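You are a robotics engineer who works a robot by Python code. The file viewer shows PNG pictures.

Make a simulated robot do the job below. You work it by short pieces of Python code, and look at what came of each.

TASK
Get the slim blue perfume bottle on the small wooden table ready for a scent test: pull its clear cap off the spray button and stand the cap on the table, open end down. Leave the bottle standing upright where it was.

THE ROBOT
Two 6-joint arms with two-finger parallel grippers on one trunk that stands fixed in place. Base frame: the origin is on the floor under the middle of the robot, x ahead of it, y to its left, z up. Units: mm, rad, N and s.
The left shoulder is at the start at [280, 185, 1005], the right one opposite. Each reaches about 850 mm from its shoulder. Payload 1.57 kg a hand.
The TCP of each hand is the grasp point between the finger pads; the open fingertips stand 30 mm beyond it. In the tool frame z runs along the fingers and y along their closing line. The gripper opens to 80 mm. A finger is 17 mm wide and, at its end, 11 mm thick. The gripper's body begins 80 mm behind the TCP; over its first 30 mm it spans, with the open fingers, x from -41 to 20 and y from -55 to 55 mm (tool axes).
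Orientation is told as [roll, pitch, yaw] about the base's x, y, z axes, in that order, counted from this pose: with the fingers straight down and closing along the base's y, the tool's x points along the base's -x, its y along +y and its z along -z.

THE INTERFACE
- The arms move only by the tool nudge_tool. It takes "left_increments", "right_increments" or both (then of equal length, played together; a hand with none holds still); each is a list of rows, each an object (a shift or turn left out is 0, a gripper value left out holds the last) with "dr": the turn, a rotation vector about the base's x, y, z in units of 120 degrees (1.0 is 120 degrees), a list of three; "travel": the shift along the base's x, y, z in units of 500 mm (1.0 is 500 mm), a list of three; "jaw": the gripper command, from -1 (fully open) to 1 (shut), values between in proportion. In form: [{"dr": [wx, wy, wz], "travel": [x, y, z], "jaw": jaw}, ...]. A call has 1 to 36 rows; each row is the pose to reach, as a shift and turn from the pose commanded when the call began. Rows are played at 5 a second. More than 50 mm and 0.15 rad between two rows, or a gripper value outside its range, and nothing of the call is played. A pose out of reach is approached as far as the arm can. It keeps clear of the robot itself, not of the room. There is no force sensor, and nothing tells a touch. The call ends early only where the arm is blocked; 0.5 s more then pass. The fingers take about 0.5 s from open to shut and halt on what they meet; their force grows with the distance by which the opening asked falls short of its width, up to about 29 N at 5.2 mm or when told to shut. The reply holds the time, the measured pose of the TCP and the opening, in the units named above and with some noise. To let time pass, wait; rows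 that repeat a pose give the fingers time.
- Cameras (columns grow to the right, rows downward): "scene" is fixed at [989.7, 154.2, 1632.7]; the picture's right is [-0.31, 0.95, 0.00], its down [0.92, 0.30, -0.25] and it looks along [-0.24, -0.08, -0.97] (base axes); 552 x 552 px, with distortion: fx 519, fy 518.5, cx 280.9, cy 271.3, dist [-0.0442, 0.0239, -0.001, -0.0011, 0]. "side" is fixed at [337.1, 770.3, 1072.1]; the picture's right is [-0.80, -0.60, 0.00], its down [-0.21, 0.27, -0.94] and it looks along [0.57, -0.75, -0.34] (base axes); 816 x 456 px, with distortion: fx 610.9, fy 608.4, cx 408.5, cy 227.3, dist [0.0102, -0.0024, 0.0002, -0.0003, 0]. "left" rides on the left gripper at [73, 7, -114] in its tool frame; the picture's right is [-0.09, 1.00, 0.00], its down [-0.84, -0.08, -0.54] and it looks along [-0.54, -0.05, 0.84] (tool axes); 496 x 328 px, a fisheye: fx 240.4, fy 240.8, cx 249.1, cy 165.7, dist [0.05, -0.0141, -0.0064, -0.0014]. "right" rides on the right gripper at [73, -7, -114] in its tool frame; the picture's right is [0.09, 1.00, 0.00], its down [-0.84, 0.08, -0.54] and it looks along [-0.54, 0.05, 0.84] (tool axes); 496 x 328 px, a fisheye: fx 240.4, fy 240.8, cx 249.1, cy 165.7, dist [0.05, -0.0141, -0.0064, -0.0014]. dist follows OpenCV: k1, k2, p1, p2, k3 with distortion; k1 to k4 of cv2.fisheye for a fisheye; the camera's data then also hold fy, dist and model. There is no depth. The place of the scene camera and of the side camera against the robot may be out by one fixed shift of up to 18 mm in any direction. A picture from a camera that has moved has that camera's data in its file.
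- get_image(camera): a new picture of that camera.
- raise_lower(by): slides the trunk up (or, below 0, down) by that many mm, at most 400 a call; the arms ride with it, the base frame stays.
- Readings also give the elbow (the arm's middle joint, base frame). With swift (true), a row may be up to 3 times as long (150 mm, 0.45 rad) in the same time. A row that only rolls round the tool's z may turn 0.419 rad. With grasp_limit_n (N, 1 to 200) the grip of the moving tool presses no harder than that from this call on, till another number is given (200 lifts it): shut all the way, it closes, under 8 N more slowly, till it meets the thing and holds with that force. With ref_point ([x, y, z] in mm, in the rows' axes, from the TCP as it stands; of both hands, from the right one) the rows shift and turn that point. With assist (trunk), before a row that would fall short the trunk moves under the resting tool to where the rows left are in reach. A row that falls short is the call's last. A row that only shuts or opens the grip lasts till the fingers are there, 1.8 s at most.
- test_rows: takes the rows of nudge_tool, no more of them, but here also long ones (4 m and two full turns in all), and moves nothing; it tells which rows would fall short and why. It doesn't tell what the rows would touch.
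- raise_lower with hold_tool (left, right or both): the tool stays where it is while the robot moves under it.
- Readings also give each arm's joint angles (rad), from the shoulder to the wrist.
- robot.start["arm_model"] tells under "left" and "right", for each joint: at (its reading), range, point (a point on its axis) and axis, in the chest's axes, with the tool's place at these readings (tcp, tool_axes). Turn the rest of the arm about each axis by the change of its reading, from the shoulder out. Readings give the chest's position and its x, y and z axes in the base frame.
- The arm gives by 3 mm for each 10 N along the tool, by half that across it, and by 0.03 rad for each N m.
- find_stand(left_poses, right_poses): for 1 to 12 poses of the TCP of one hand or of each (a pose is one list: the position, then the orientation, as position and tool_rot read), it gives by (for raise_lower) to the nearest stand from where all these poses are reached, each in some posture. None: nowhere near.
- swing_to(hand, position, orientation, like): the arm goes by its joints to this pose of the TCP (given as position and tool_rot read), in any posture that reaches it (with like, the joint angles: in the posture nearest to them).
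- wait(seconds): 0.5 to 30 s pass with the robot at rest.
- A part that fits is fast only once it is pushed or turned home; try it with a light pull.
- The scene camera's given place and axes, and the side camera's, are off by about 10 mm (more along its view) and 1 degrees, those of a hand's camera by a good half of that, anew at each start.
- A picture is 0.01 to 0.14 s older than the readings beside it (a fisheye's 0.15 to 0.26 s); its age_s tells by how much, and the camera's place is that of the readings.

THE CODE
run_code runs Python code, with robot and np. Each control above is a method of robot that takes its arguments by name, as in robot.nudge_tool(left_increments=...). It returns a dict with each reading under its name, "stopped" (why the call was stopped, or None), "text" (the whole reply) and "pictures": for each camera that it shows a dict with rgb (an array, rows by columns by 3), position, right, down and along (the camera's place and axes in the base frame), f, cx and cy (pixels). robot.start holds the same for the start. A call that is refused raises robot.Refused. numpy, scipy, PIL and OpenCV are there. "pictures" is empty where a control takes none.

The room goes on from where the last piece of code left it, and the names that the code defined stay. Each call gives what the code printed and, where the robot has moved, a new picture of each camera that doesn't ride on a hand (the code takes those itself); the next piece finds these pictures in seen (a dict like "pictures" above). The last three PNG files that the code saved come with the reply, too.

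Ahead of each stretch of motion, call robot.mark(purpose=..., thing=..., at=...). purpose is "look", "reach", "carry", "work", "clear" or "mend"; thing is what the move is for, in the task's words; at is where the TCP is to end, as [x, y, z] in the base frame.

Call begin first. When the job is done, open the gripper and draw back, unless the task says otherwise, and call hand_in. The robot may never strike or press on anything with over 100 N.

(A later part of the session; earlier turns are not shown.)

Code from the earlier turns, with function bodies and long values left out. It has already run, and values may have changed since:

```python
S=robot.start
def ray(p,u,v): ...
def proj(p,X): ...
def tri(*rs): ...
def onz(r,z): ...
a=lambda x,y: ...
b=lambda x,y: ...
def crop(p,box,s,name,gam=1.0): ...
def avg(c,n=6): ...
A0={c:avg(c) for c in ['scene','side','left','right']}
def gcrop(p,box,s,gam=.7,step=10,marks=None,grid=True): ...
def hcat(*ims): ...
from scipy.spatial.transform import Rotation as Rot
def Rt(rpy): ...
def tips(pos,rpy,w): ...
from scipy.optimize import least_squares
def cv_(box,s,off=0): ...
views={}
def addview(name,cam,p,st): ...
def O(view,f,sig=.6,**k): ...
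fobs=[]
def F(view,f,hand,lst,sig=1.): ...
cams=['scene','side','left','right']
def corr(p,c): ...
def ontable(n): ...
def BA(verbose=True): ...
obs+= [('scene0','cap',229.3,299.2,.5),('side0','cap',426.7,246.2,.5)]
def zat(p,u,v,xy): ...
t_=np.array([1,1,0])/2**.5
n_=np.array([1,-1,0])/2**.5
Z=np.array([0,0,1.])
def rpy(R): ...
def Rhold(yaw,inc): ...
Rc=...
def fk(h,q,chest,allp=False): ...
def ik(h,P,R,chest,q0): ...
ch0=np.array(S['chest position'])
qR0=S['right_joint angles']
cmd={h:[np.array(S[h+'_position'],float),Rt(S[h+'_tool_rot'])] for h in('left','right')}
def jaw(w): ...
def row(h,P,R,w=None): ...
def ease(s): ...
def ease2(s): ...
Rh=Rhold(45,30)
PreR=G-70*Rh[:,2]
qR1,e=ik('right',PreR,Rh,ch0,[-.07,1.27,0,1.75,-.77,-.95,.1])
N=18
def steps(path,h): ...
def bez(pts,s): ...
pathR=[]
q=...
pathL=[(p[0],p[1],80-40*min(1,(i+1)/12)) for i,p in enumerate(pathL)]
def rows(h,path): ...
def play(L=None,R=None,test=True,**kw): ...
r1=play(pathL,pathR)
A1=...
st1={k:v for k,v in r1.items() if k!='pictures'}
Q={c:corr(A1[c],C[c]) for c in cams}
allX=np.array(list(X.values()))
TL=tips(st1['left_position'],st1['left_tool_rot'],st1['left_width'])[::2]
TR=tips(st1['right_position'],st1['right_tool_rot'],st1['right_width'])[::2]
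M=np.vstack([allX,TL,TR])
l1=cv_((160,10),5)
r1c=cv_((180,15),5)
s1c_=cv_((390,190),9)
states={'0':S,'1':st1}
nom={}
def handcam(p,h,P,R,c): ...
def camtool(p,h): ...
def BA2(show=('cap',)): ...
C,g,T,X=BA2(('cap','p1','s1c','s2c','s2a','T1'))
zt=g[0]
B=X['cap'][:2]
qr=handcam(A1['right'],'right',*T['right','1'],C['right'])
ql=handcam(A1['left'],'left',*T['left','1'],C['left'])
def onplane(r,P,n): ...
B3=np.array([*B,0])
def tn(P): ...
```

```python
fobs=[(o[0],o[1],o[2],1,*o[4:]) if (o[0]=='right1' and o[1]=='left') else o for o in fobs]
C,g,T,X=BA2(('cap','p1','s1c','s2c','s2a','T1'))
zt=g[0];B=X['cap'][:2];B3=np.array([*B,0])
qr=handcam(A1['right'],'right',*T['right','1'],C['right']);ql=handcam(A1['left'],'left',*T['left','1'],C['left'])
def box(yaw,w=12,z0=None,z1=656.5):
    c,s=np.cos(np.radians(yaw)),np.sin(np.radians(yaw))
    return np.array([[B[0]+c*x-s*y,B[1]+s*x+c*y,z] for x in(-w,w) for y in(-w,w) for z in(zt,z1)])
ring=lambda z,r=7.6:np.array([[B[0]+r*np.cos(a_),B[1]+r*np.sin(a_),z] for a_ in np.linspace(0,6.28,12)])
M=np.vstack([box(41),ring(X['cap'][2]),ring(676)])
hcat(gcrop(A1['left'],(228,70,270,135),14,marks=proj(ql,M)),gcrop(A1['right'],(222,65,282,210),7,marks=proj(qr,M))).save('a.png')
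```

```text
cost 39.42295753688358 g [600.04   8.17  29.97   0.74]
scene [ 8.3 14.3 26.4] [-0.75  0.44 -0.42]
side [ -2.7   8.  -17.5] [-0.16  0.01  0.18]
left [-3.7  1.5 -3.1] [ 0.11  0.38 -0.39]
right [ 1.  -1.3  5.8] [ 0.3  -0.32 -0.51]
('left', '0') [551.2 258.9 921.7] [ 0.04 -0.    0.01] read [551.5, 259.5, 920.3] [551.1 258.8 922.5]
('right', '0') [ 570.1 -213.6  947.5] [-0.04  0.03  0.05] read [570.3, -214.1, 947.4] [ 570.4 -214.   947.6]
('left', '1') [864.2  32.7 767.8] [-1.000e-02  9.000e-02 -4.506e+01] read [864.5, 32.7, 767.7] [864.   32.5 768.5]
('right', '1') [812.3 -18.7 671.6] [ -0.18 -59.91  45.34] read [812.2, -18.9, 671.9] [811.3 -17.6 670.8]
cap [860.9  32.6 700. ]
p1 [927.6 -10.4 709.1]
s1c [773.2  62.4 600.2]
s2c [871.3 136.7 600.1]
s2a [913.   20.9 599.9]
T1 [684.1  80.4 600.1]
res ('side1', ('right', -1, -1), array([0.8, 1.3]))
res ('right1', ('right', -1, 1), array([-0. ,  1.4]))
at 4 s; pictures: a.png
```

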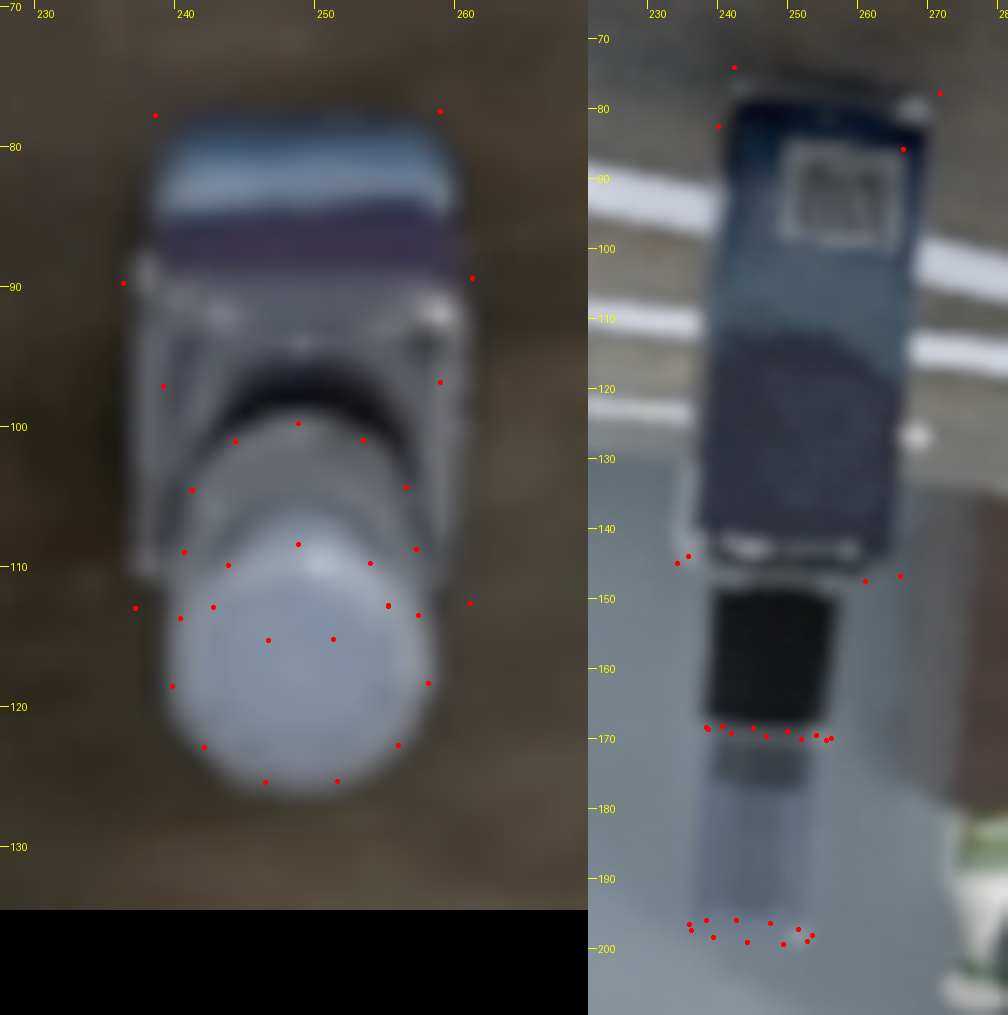

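```python
for h in cmd: cmd[h]=[T[h,'1'][0].copy(),T[h,'1'][1].copy()]
def slerp(Ra,Rb,s): return Rot.from_rotvec(Rot.from_matrix(Rb@Ra.T).as_rotvec()*s).as_matrix()@Ra
Rh=Rhold(40.7,30)
G=np.array([*B,632.])-12*Rh[:,2]
GL=np.array([*B,710.5])
n=7;pR=[];pL=[]
for i in range(1,n+1):
    s=ease(i/n)
    pR.append((bez([cmd['right'][0],G-30*Rh[:,2],G],s),slerp(cmd['right'][1],Rh,min(1,s*1.4)),56-18*max(0,(i-3)/4)))
    pL.append((bez([cmd['left'][0],GL+[0,0,30],GL],s),slerp(cmd['left'][1],Rc,s),40-10*i/n))
for w in(28,0):
    pR.append((G,Rh,w));pL.append((GL,Rc,30))
robot.mark(purpose='reach',thing='slim blue perfume bottle: hold its body, other hand around its clear cap',at=[float(x) for x in G])
r2=play(pL,pR)
if r2:
    A2={c:avg(c) for c in cams}
    gcrop(A2['left'],(150,60,350,260),5).save('a.png');gcrop(A2['right'],(150,60,350,280),5).save('b.png');gcrop(A2['side'],(385,200,495,320),8).save('c.png')
print(G,GL)
```

```text
clock: 6.9
left_position: [861.1, 32.9, 707.4]
left_tool_rot: [-0.001, 0.001, -0.788]
left_width: 29.7
left_joint angles: [-0.258, 1.353, 0.0, 0.719, 0.0, 1.073, -0.531]
left_elbow: [596.3, 100.7, 1040.8]
right_position: [855.1, 27.0, 638.4]
right_tool_rot: [0.003, -1.046, 0.706]
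right_width: 22.6
right_joint angles: [-0.195, 1.403, 0.0, 1.491, -0.611, -0.84, 0.164]
right_elbow: [600.5, -119.4, 1026.0]
left joints allow a turn about the tool's z of: [2.443, -3.491]
right joints allow a turn about the tool's z of: [2.793, -3.142]
trunk travel left (down, up): [-600.0, 390.0]
chest position: [281.5, 0.2, 1004.4]
chest axes: [[1.0, 0.0, -0.0001], [0.0, 1.0, 0.0], [0.0001, 0.0, 1.0]]
[853.00481609  25.82955778 638.        ] [860.88357923  32.60636318 710.5       ]
at 7 s; pictures: scene, side, a.png, b.png, c.png
```

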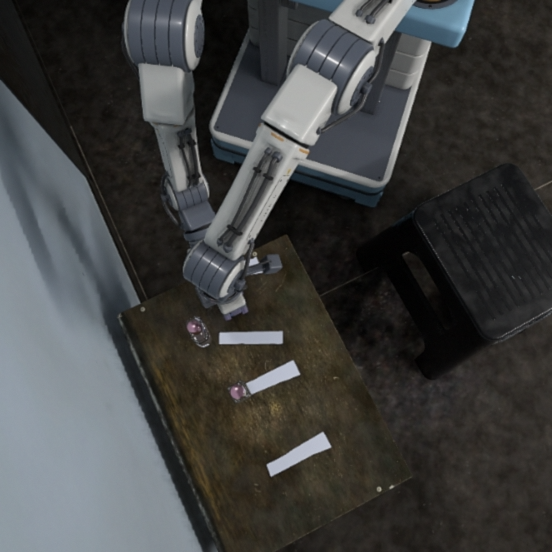

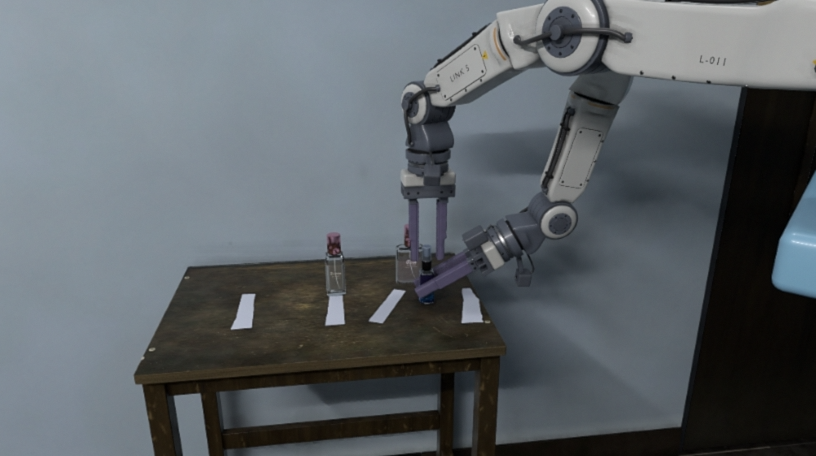

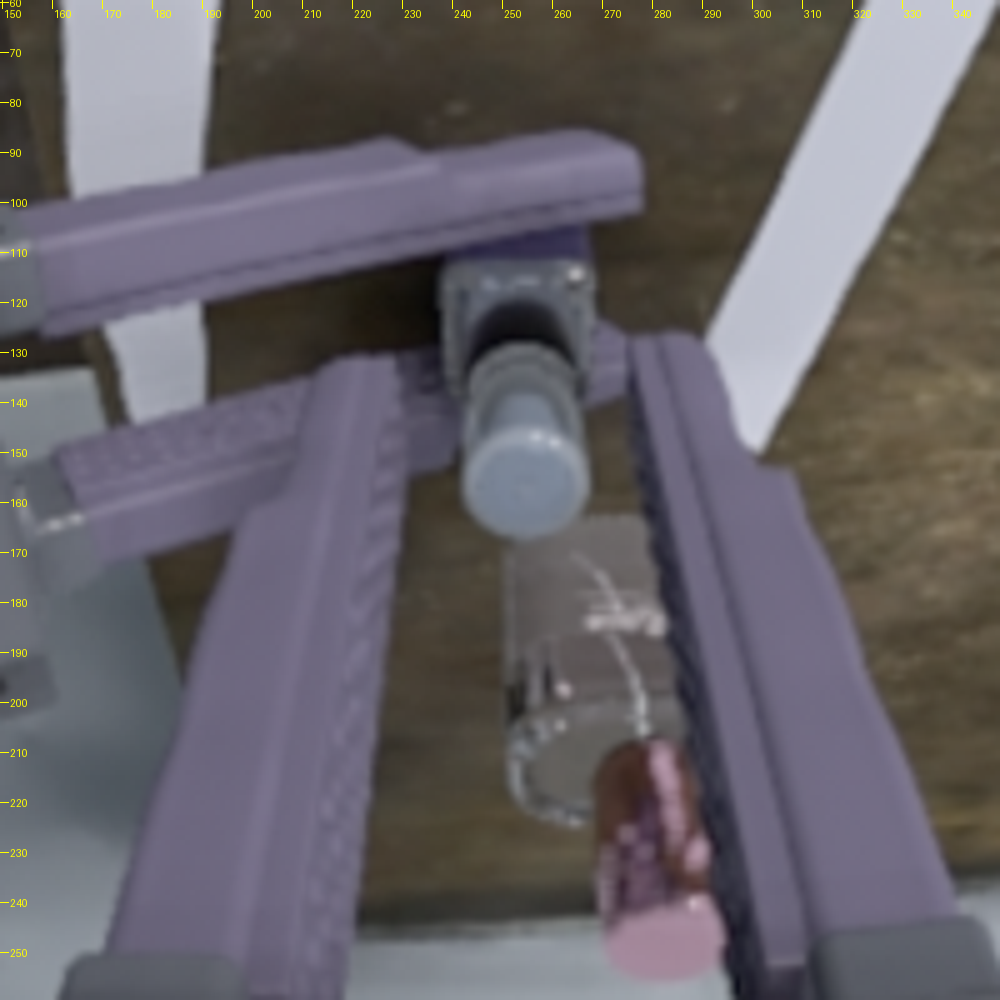

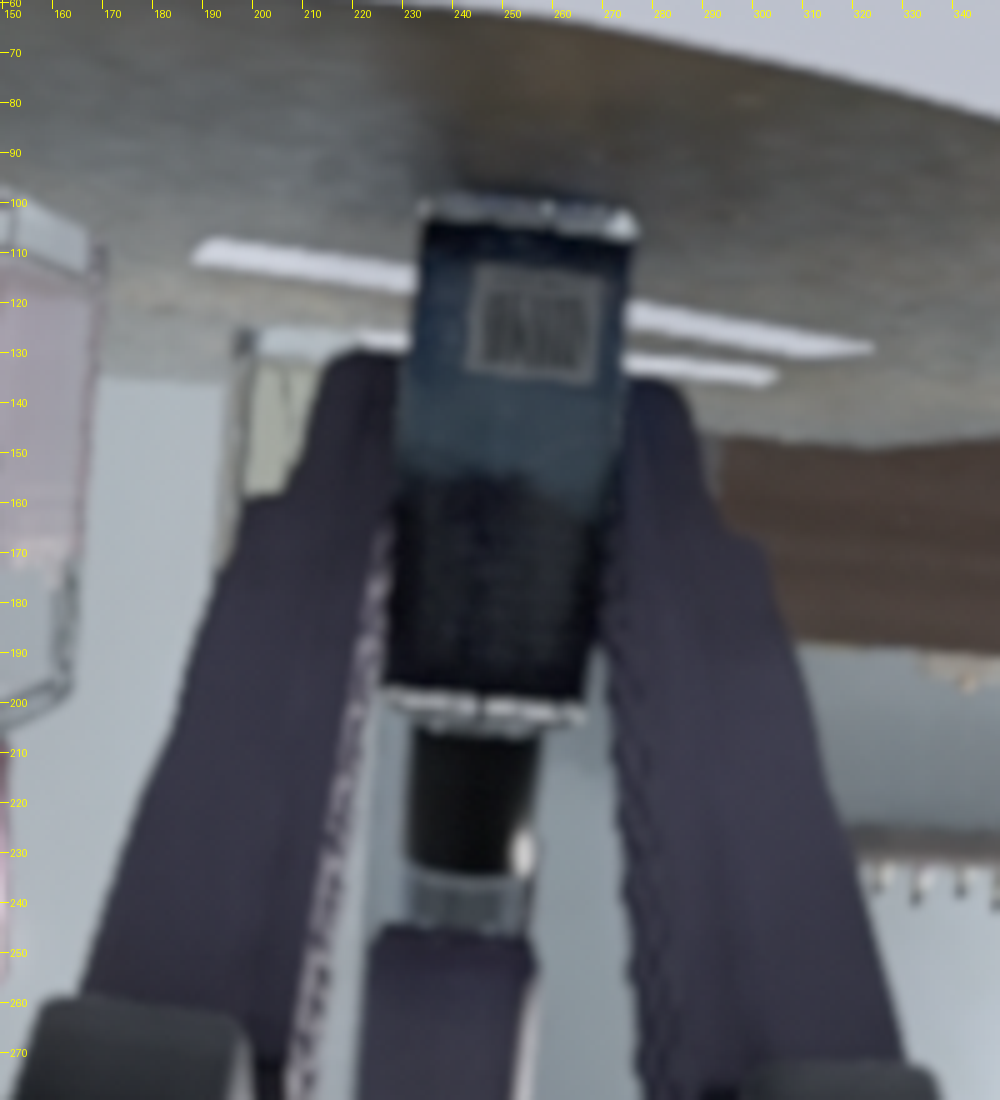

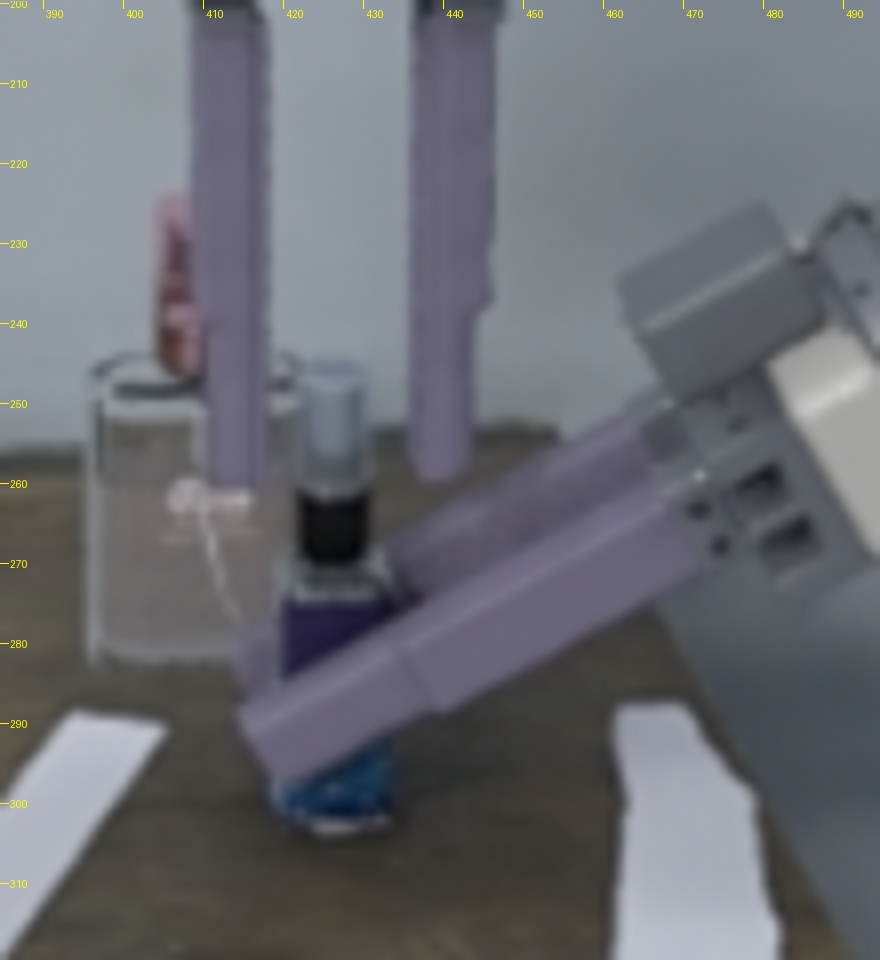

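```python
st2={k:v for k,v in r2.items() if k!='pictures'}
for h in('left','right'):
    P,R=camtool(A2[h],h);print(h,P.round(1),np.degrees(rpy(R)).round(2),fk(h,st2[h+'_joint angles'],np.array(st2['chest position']))[0].round(1))
qr=corr(A2['right'],C['right']);ql=corr(A2['left'],C['left']);qs=corr(A2['side'],C['side'])
f2=cv_((150,60),5);f3=cv_((385,200),8)
for nm,xy,off in [('tip L',(372,925),-15.7),('tip R',(528,936),-15.7),('rim mid',(467,876),-7.6),('rim L',(405,858),0),('rim R',(531,868),0),('base L',(418,196),-12),('base R',(641,213),-12)]:
    print(nm,tn(onplane(ray(qr,*f2(*xy)),B3+off*t_,t_)))
print('cap top tri',tri(ray(ql,*f2(526,483)),ray(qs,*f3(333,369))))
print('cap top',tn(onz(ray(ql,*f2(526,483)),700)))
print('tips by left cam',tn(onz(ray(ql,*f2(394,355)),678)),tn(onz(ray(ql,*f2(627,338)),678)))
print('side tips',tn(onplane(ray(qs,*f3(430,481)),B3-8.5*n_,n_)),tn(onplane(ray(qs,*f3(266,487)),B3-8.5*n_,n_)),'rim',tn(onplane(ray(qs,*f3(333,497)),B3-7.6*n_,n_)))
```

```text
left [860.3  32.2 708.9] [-1.100e-01  3.000e-02 -4.508e+01] [861.8  32.  706.9]
right [853.8  27.1 638.7] [-1.000e-02 -5.998e+01  4.070e+01] [856.9  26.8 638.7]
tip L [-15.7   8.6 680.2]
tip R [-15.7  -8.2 679.7]
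rim mid [ -7.6  -0.9 676.3]
rim L [ -0.    6.9 677.4]
rim R [ -0.   -8.2 677.1]
base L [-12.   10.6 602.1]
base R [-12.  -13.3 602. ]
cap top tri (array([861.6,  32.6, 699.9]), [0.4, 0.4])
cap top [1.e-01 4.e-01 7.e+02]
tips by left cam [-16.7  -8.2 678. ] [ 14.8  -8.1 678. ]
side tips [-17.7  -8.5 677.8] [ 16.1  -8.5 678.6] rim [  2.1  -7.6 675.1]
at 7 s; pictures: none, as the robot has not moved
```

```python
GL2=GL+1.1*t_+[0,0,.7]
robot.mark(purpose='reach',thing='clear cap',at=[float(x) for x in GL2])
r3=play([(GL2,Rc,22),(GL2,Rc,0)],grasp_limit_n=20)
if r3 and 10.5<r3['left_width']<17:
    A3={c:avg(c,3) for c in ('side','left','right')}
    up=GL2+[0,0,40]
    robot.mark(purpose='work',thing='pull the clear cap off the spray button',at=[float(x) for x in up])
    r4=play([(GL2+[0,0,d],Rc) for d in(1.5,4,7.5,12,18,26,34,40)])
    A4={c:avg(c) for c in cams}
    hcat(gcrop(A3['left'],(200,80,310,220),5),gcrop(A4['left'],(200,60,310,220),5)).save('a.png')
    hcat(gcrop(A3['right'],(200,80,300,300),4),gcrop(A4['right'],(200,80,300,300),4)).save('b.png')
    hcat(gcrop(A3['side'],(395,200,465,320),8),gcrop(A4['side'],(395,200,465,320),8)).save('c.png')
```

```text
clock: 8.3
left_position: [861.6, 33.3, 707.1]
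left_tool_rot: [-0.001, 0.001, -0.788]
left_width: 14.6
left_joint angles: [-0.257, 1.356, 0.0, 0.712, 0.0, 1.077, -0.531]
left_elbow: [601.3, 101.0, 1038.8]
right_position: [854.9, 26.7, 638.4]
right_tool_rot: [0.002, -1.049, 0.708]
right_width: 22.6
right_joint angles: [-0.195, 1.405, 0.0, 1.492, -0.611, -0.841, 0.162]
right_elbow: [605.1, -122.1, 1023.5]
left joints allow a turn about the tool's z of: [2.443, -3.491]
trunk travel left (down, up): [-600.0, 390.0]
chest position: [281.5, 0.2, 1004.4]
chest axes: [[1.0, 0.0, -0.0001], [0.0, 1.0, 0.0], [0.0001, 0.0, 1.0]]
clock: 10.9
left_position: [860.1, 31.2, 748.2]
left_tool_rot: [-0.001, 0.003, -0.788]
left_width: 0.0
left_joint angles: [-0.258, 1.264, 0.0, 0.763, 0.0, 1.117, -0.529]
left_elbow: [592.8, 102.5, 1072.9]
right_position: [855.0, 26.8, 638.4]
right_tool_rot: [0.002, -1.05, 0.708]
right_width: 22.6
right_joint angles: [-0.195, 1.403, 0.0, 1.492, -0.611, -0.84, 0.162]
right_elbow: [606.8, -121.0, 1023.4]
left joints allow a turn about the tool's z of: [2.443, -3.491]
trunk travel left (down, up): [-600.0, 390.0]
chest position: [281.5, 0.2, 1004.4]
chest axes: [[1.0, 0.0, -0.0001], [0.0, 1.0, 0.0], [0.0001, 0.0, 1.0]]
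at 11 s; pictures: scene, side, a.png, b.png, c.png
```

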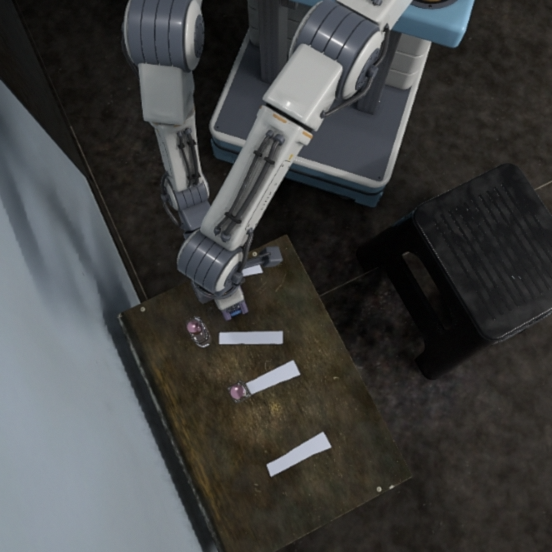

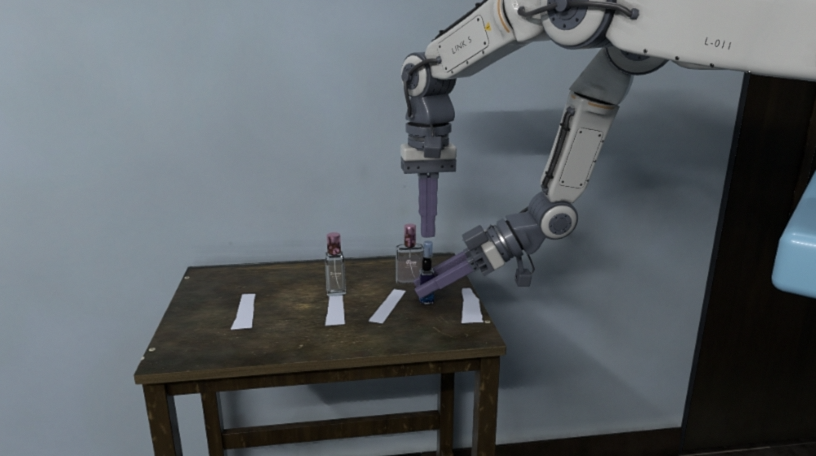

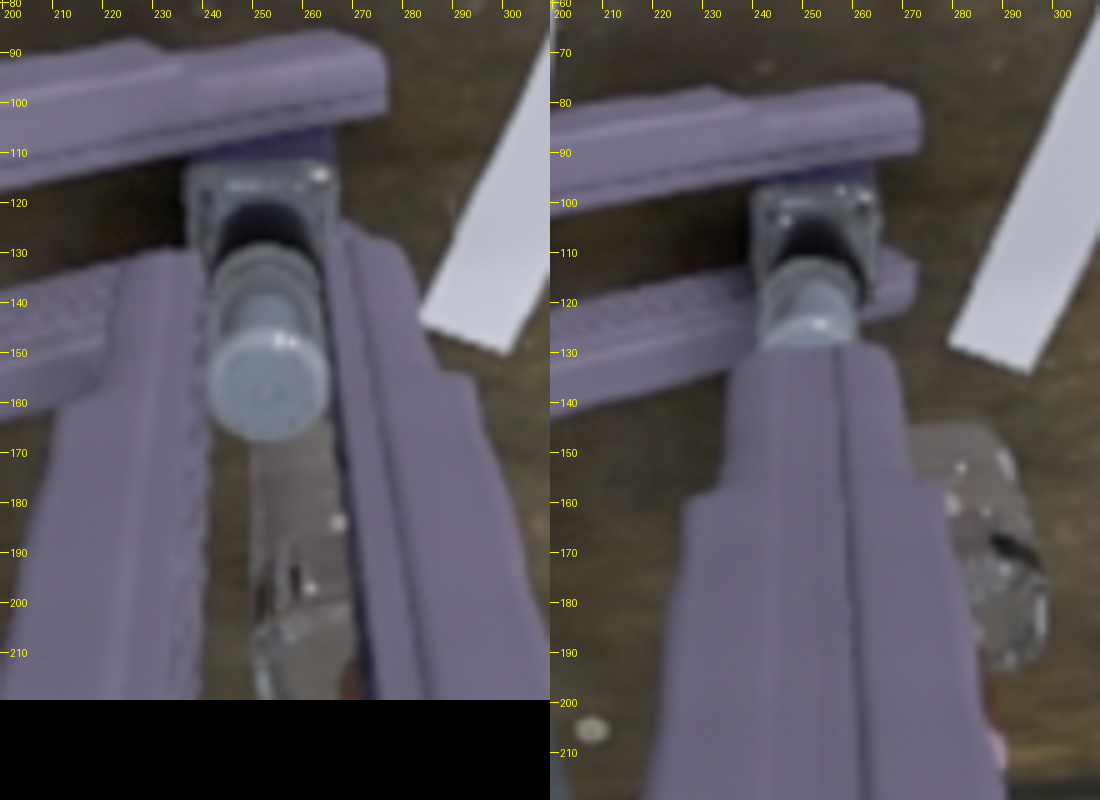

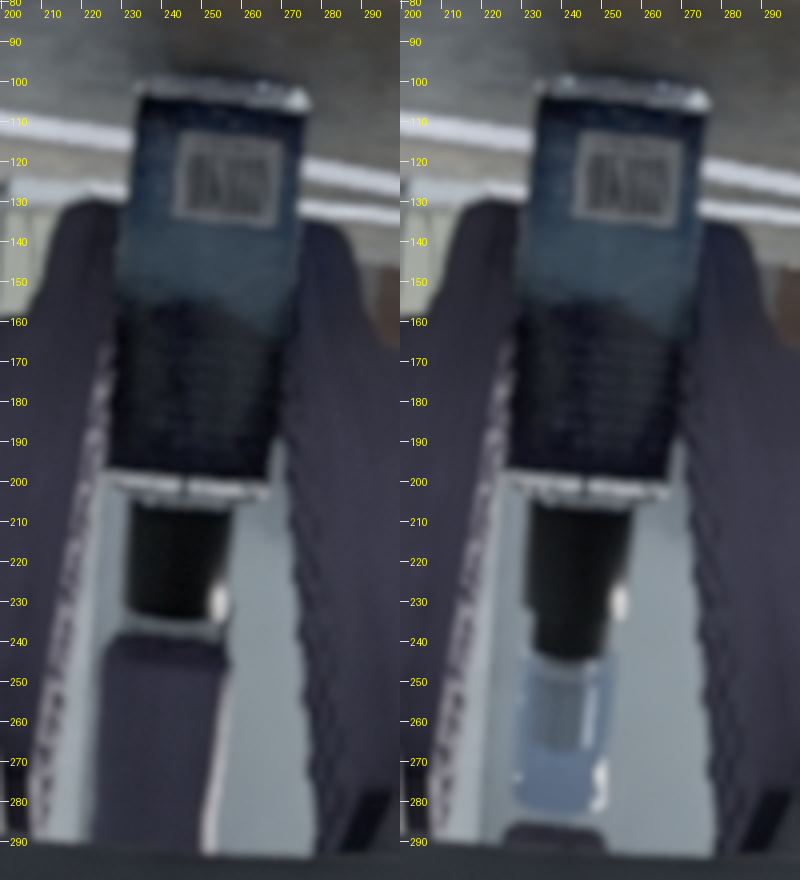

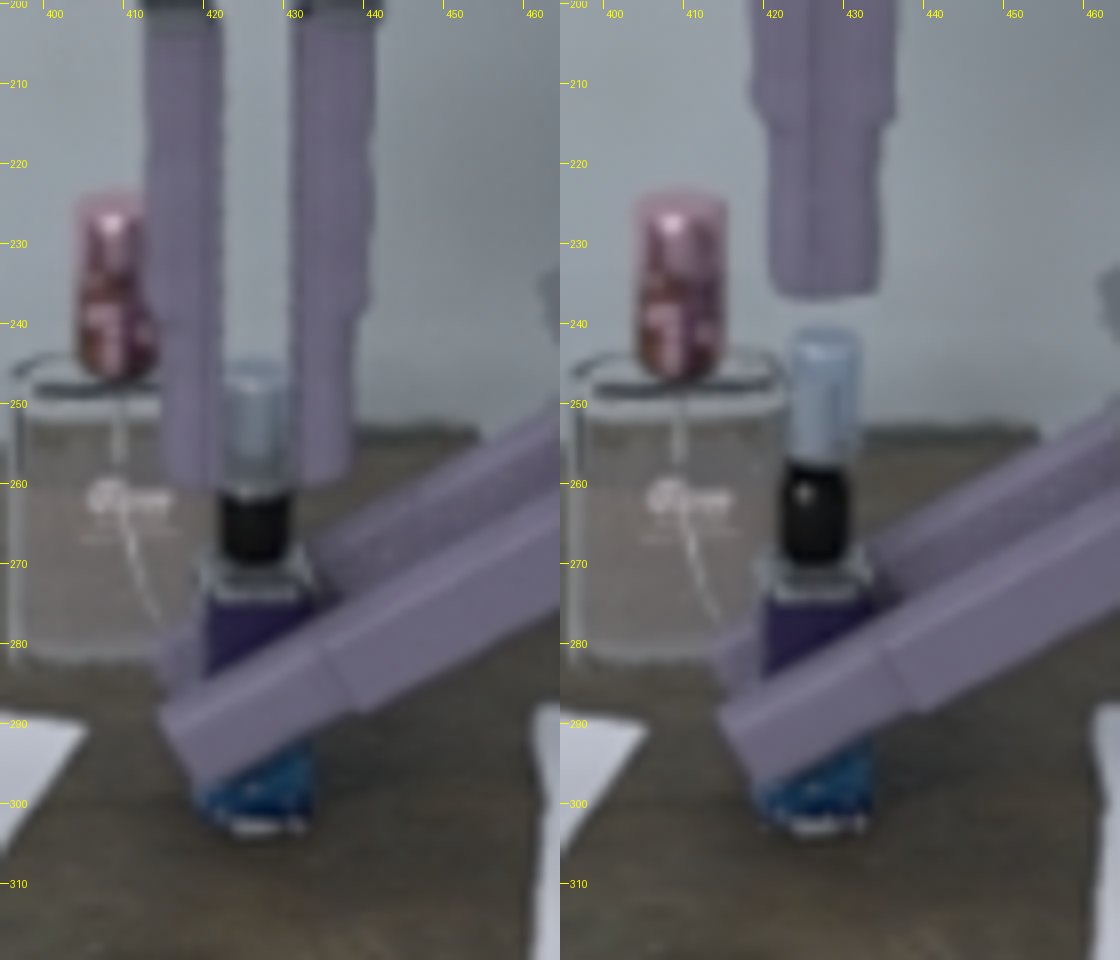

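```python
A4={c:avg(c,10) for c in cams}
st4={k:v for k,v in r4.items() if k!='pictures'}
for h in('left','right'):
    P,R=camtool(A4[h],h);print(h,P.round(1),np.degrees(rpy(R)).round(2))
hcat(gcrop(A4['right'],(215,195,270,295),10,step=5),gcrop(A4['side'],(412,228,442,278),20,step=5)).save('a.png')
hcat(gcrop(A4['left'],(230,85,275,140),14,step=5),gcrop(A3['left'],(230,110,275,175),14,step=5)).save('b.png')
```

```text
left [860.4  30.2 748.9] [ 4.000e-02  1.000e-01 -4.516e+01]
right [853.7  27.  638.7] [-3.000e-02 -6.000e+01  4.071e+01]
at 11 s; pictures: a.png, b.png
```

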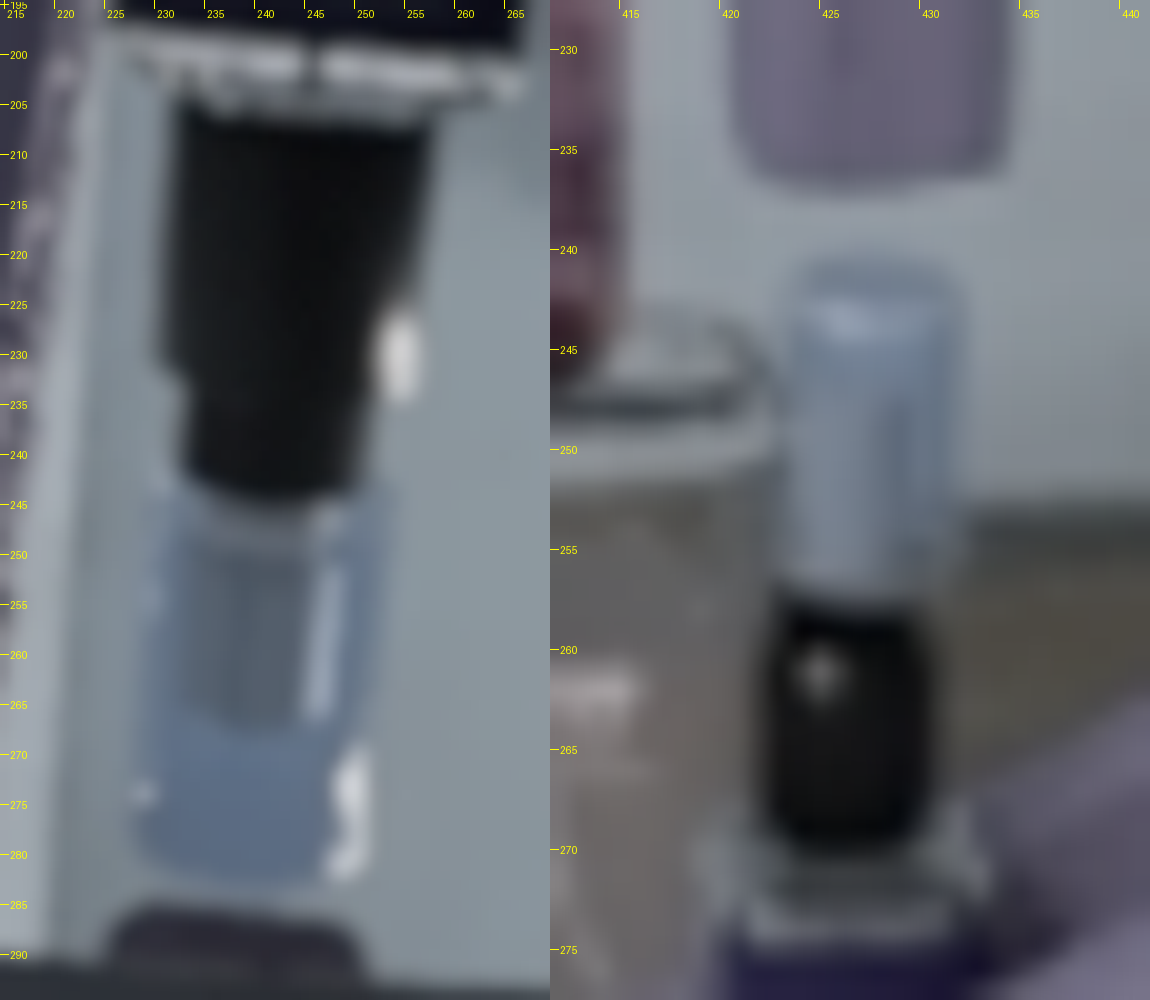

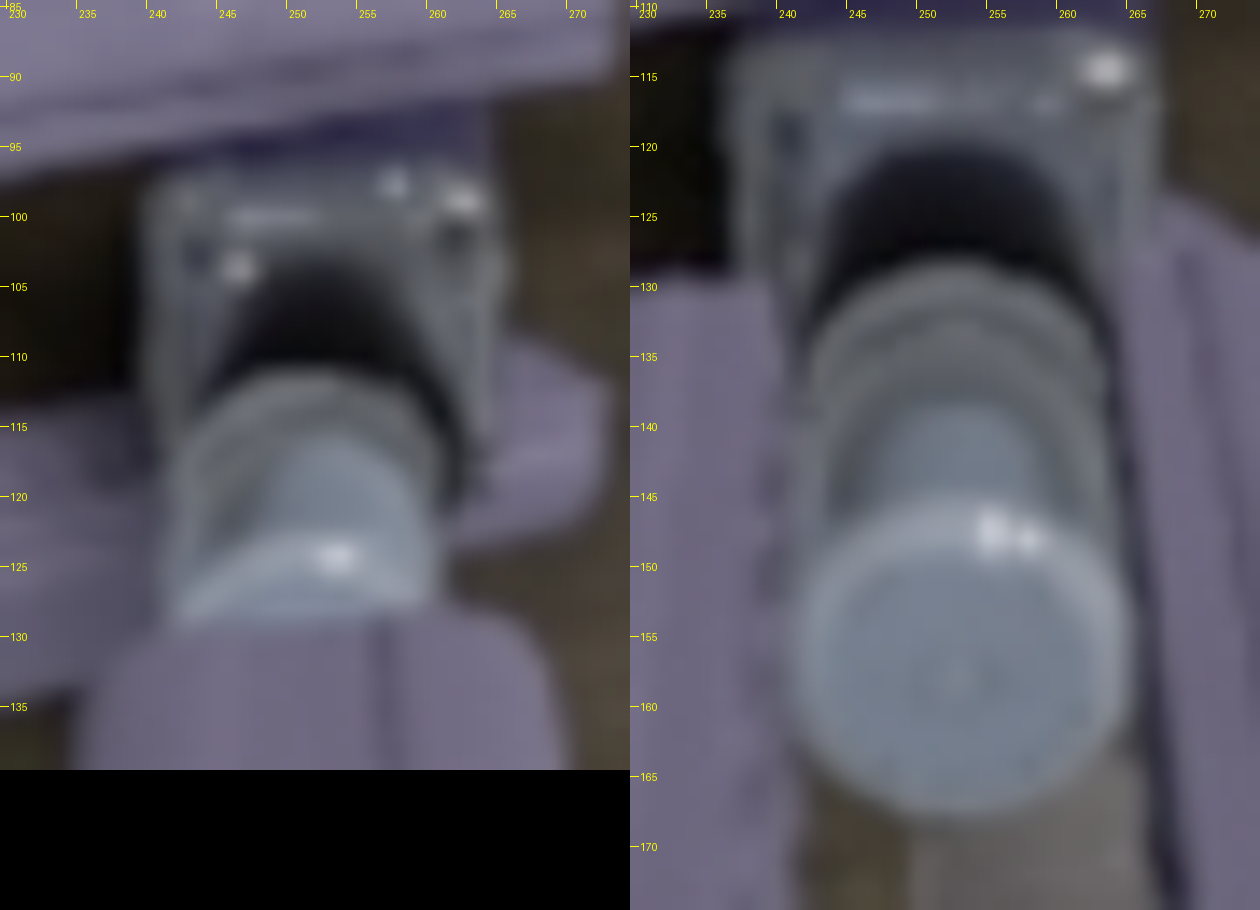

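```python
qr=corr(A4['right'],C['right']);f4=cv_((215,195),10)
for nm,xy in [('rim L',(148,478)),('rim R',(402,482)),('top L',(135,860)),('top R',(367,872)),('button top L',(185,705)),('button top R',(325,722))]:
    print(nm,tn(onplane(ray(qr,*f4(*xy)),B3-.8*t_,t_)))
GL3=GL+[0,0,8.0]
robot.mark(purpose='mend',thing='clear cap: grip it anew after it slipped',at=[float(x) for x in GL3])
P=cmd['left'][0]
r5=play([(P,Rc,30)]+[(P+(GL3-P)*ease(s),Rc,30) for s in(.25,.5,.75,1)],grasp_limit_n=200)
A5={c:avg(c,6) for c in ('side','left','right')}
print(camtool(A5['left'],'left')[0])
hcat(gcrop(A5['right'],(205,195,280,295),8,step=5),gcrop(A5['side'],(405,228,450,278),14,step=5)).save('a.png')
gcrop(A5['left'],(205,100,305,190),10,step=5).save('b.png')
```

```text
rim L [ -0.8   7.1 684.4]
rim R [ -0.8  -8.1 683. ]
top L [ -0.8   6.2 710.7]
top R [ -0.8  -8.4 709.9]
button top L [ -0.8   3.8 699.3]
button top R [ -0.8  -4.9 699.5]
clock: 12.6
left_position: [859.4, 31.4, 716.4]
left_tool_rot: [-0.001, 0.003, -0.788]
left_width: 29.9
left_joint angles: [-0.258, 1.326, 0.0, 0.744, 0.0, 1.075, -0.529]
left_elbow: [596.9, 99.4, 1050.4]
right_position: [855.0, 26.8, 638.4]
right_tool_rot: [0.002, -1.05, 0.708]
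right_width: 22.6
right_joint angles: [-0.195, 1.403, 0.0, 1.492, -0.611, -0.84, 0.162]
right_elbow: [606.8, -121.0, 1023.4]
left joints allow a turn about the tool's z of: [2.443, -3.491]
trunk travel left (down, up): [-600.0, 390.0]
chest position: [281.5, 0.2, 1004.4]
chest axes: [[1.0, 0.0, -0.0001], [0.0, 1.0, 0.0], [0.0001, 0.0, 1.0]]
[858.62120567  32.17958596 717.83558355]
at 13 s; pictures: scene, side, a.png, b.png
```

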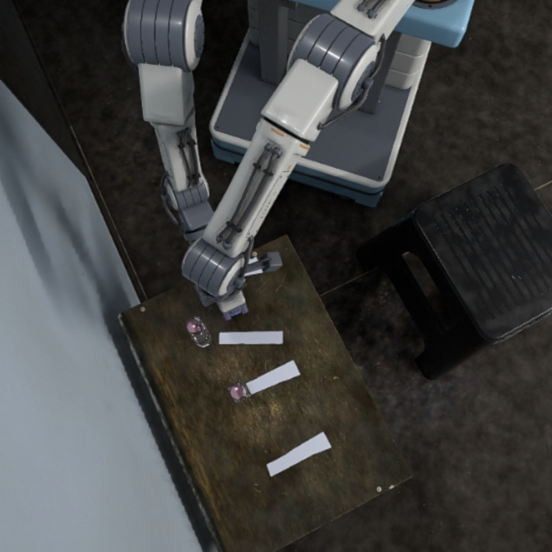

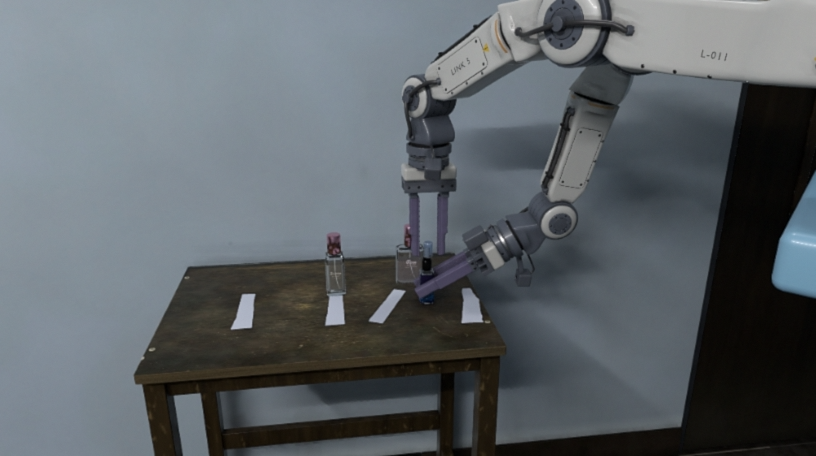

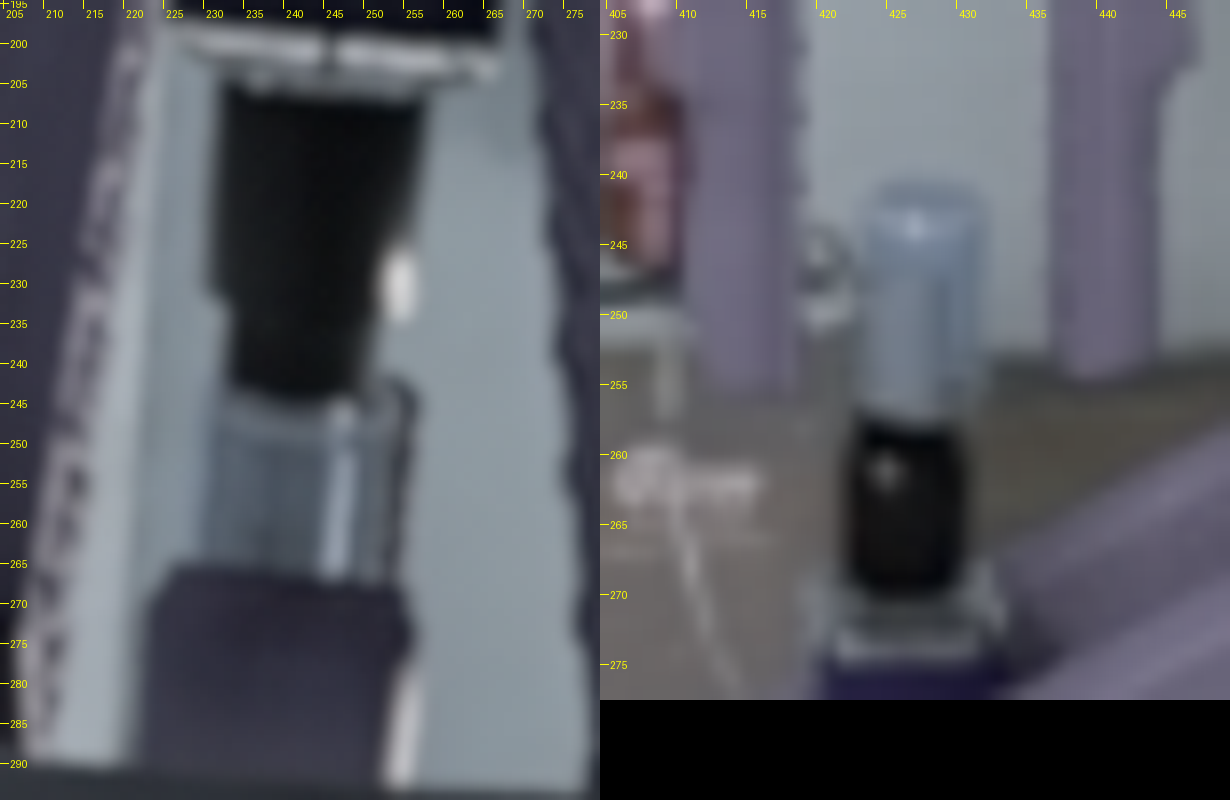

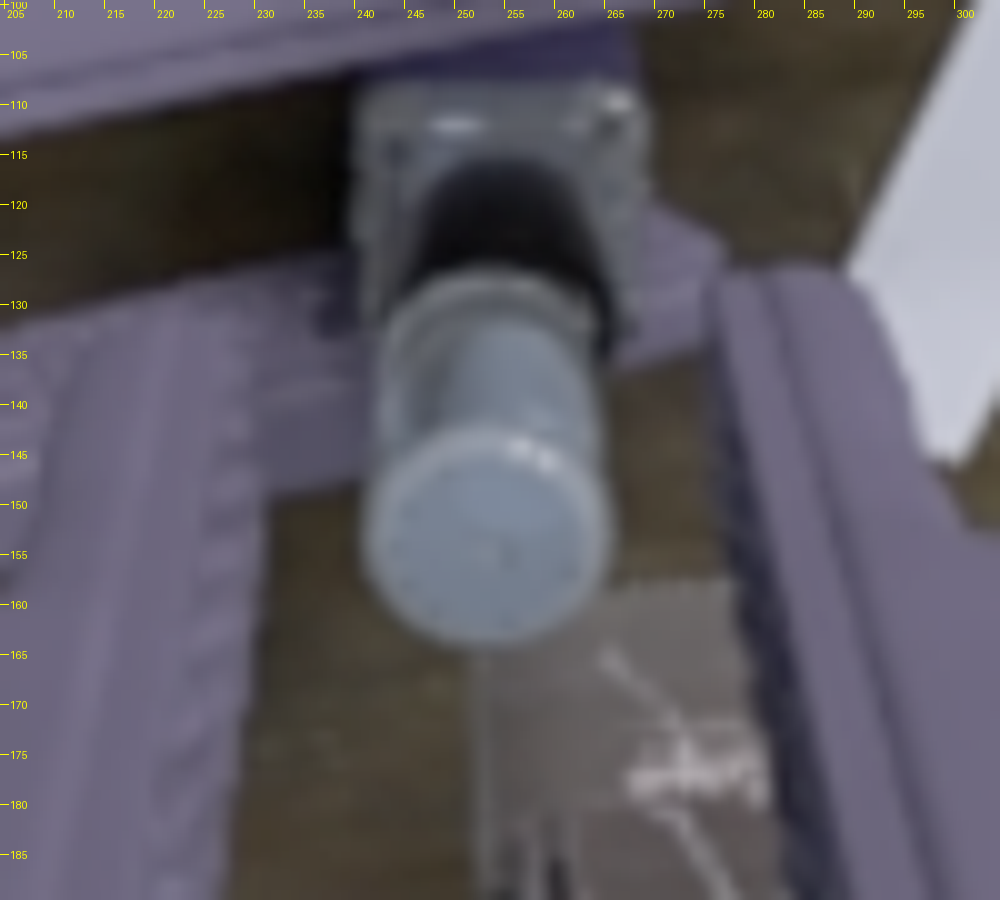

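```python
GL4=GL3+1.0*t_
robot.mark(purpose='mend',thing='clear cap: grip it anew after it slipped',at=[float(x) for x in GL4])
r6=play([(GL4,Rc,20),(GL4,Rc,13),(GL4,Rc,0)])
A6={c:avg(c,4) for c in ('side','left','right')}
if 10.5<r6['left_width']<17:
    robot.mark(purpose='work',thing='pull the clear cap off the spray button',at=[float(x) for x in GL4+[0,0,12]])
    r7=play([(GL4+[0,0,d],Rc) for d in(2,5,8.5,12)])
    A7={c:avg(c,6) for c in ('side','left','right')}
    hcat(gcrop(A6['right'],(205,195,280,295),8,step=5),gcrop(A7['right'],(205,195,280,295),8,step=5)).save('a.png')
    hcat(gcrop(A6['left'],(225,100,285,190),10,step=5),gcrop(A7['left'],(225,100,285,190),10,step=5)).save('b.png')
    hcat(gcrop(A6['side'],(405,220,450,278),13,step=5),gcrop(A7['side'],(405,220,450,278),13,step=5)).save('c.png')
```

```text
clock: 14.3
left_position: [860.9, 32.1, 715.5]
left_tool_rot: [-0.001, 0.003, -0.788]
left_width: 14.0
left_joint angles: [-0.257, 1.333, 0.0, 0.733, 0.0, 1.079, -0.531]
left_elbow: [599.0, 103.1, 1045.2]
right_position: [855.0, 26.9, 638.3]
right_tool_rot: [0.001, -1.047, 0.708]
right_width: 22.6
right_joint angles: [-0.195, 1.403, 0.0, 1.491, -0.611, -0.84, 0.162]
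right_elbow: [606.8, -121.0, 1023.4]
left joints allow a turn about the tool's z of: [2.443, -3.491]
trunk travel left (down, up): [-600.0, 390.0]
chest position: [281.5, 0.2, 1004.4]
chest axes: [[1.0, 0.0, -0.0001], [0.0, 1.0, 0.0], [0.0001, 0.0, 1.0]]
clock: 15.5
left_position: [860.5, 31.5, 727.8]
left_tool_rot: [-0.001, 0.003, -0.788]
left_width: 14.0
left_joint angles: [-0.258, 1.306, 0.0, 0.749, 0.0, 1.089, -0.529]
left_elbow: [596.8, 100.6, 1058.0]
right_position: [855.0, 26.8, 638.4]
right_tool_rot: [0.001, -1.05, 0.709]
right_width: 22.6
right_joint angles: [-0.195, 1.403, 0.0, 1.492, -0.611, -0.84, 0.162]
right_elbow: [606.8, -121.0, 1023.4]
left joints allow a turn about the tool's z of: [2.443, -3.491]
trunk travel left (down, up): [-600.0, 390.0]
chest position: [281.5, 0.2, 1004.4]
chest axes: [[1.0, 0.0, -0.0001], [0.0, 1.0, 0.0], [0.0001, 0.0, 1.0]]
at 16 s; pictures: scene, side, a.png, b.png, c.png
```

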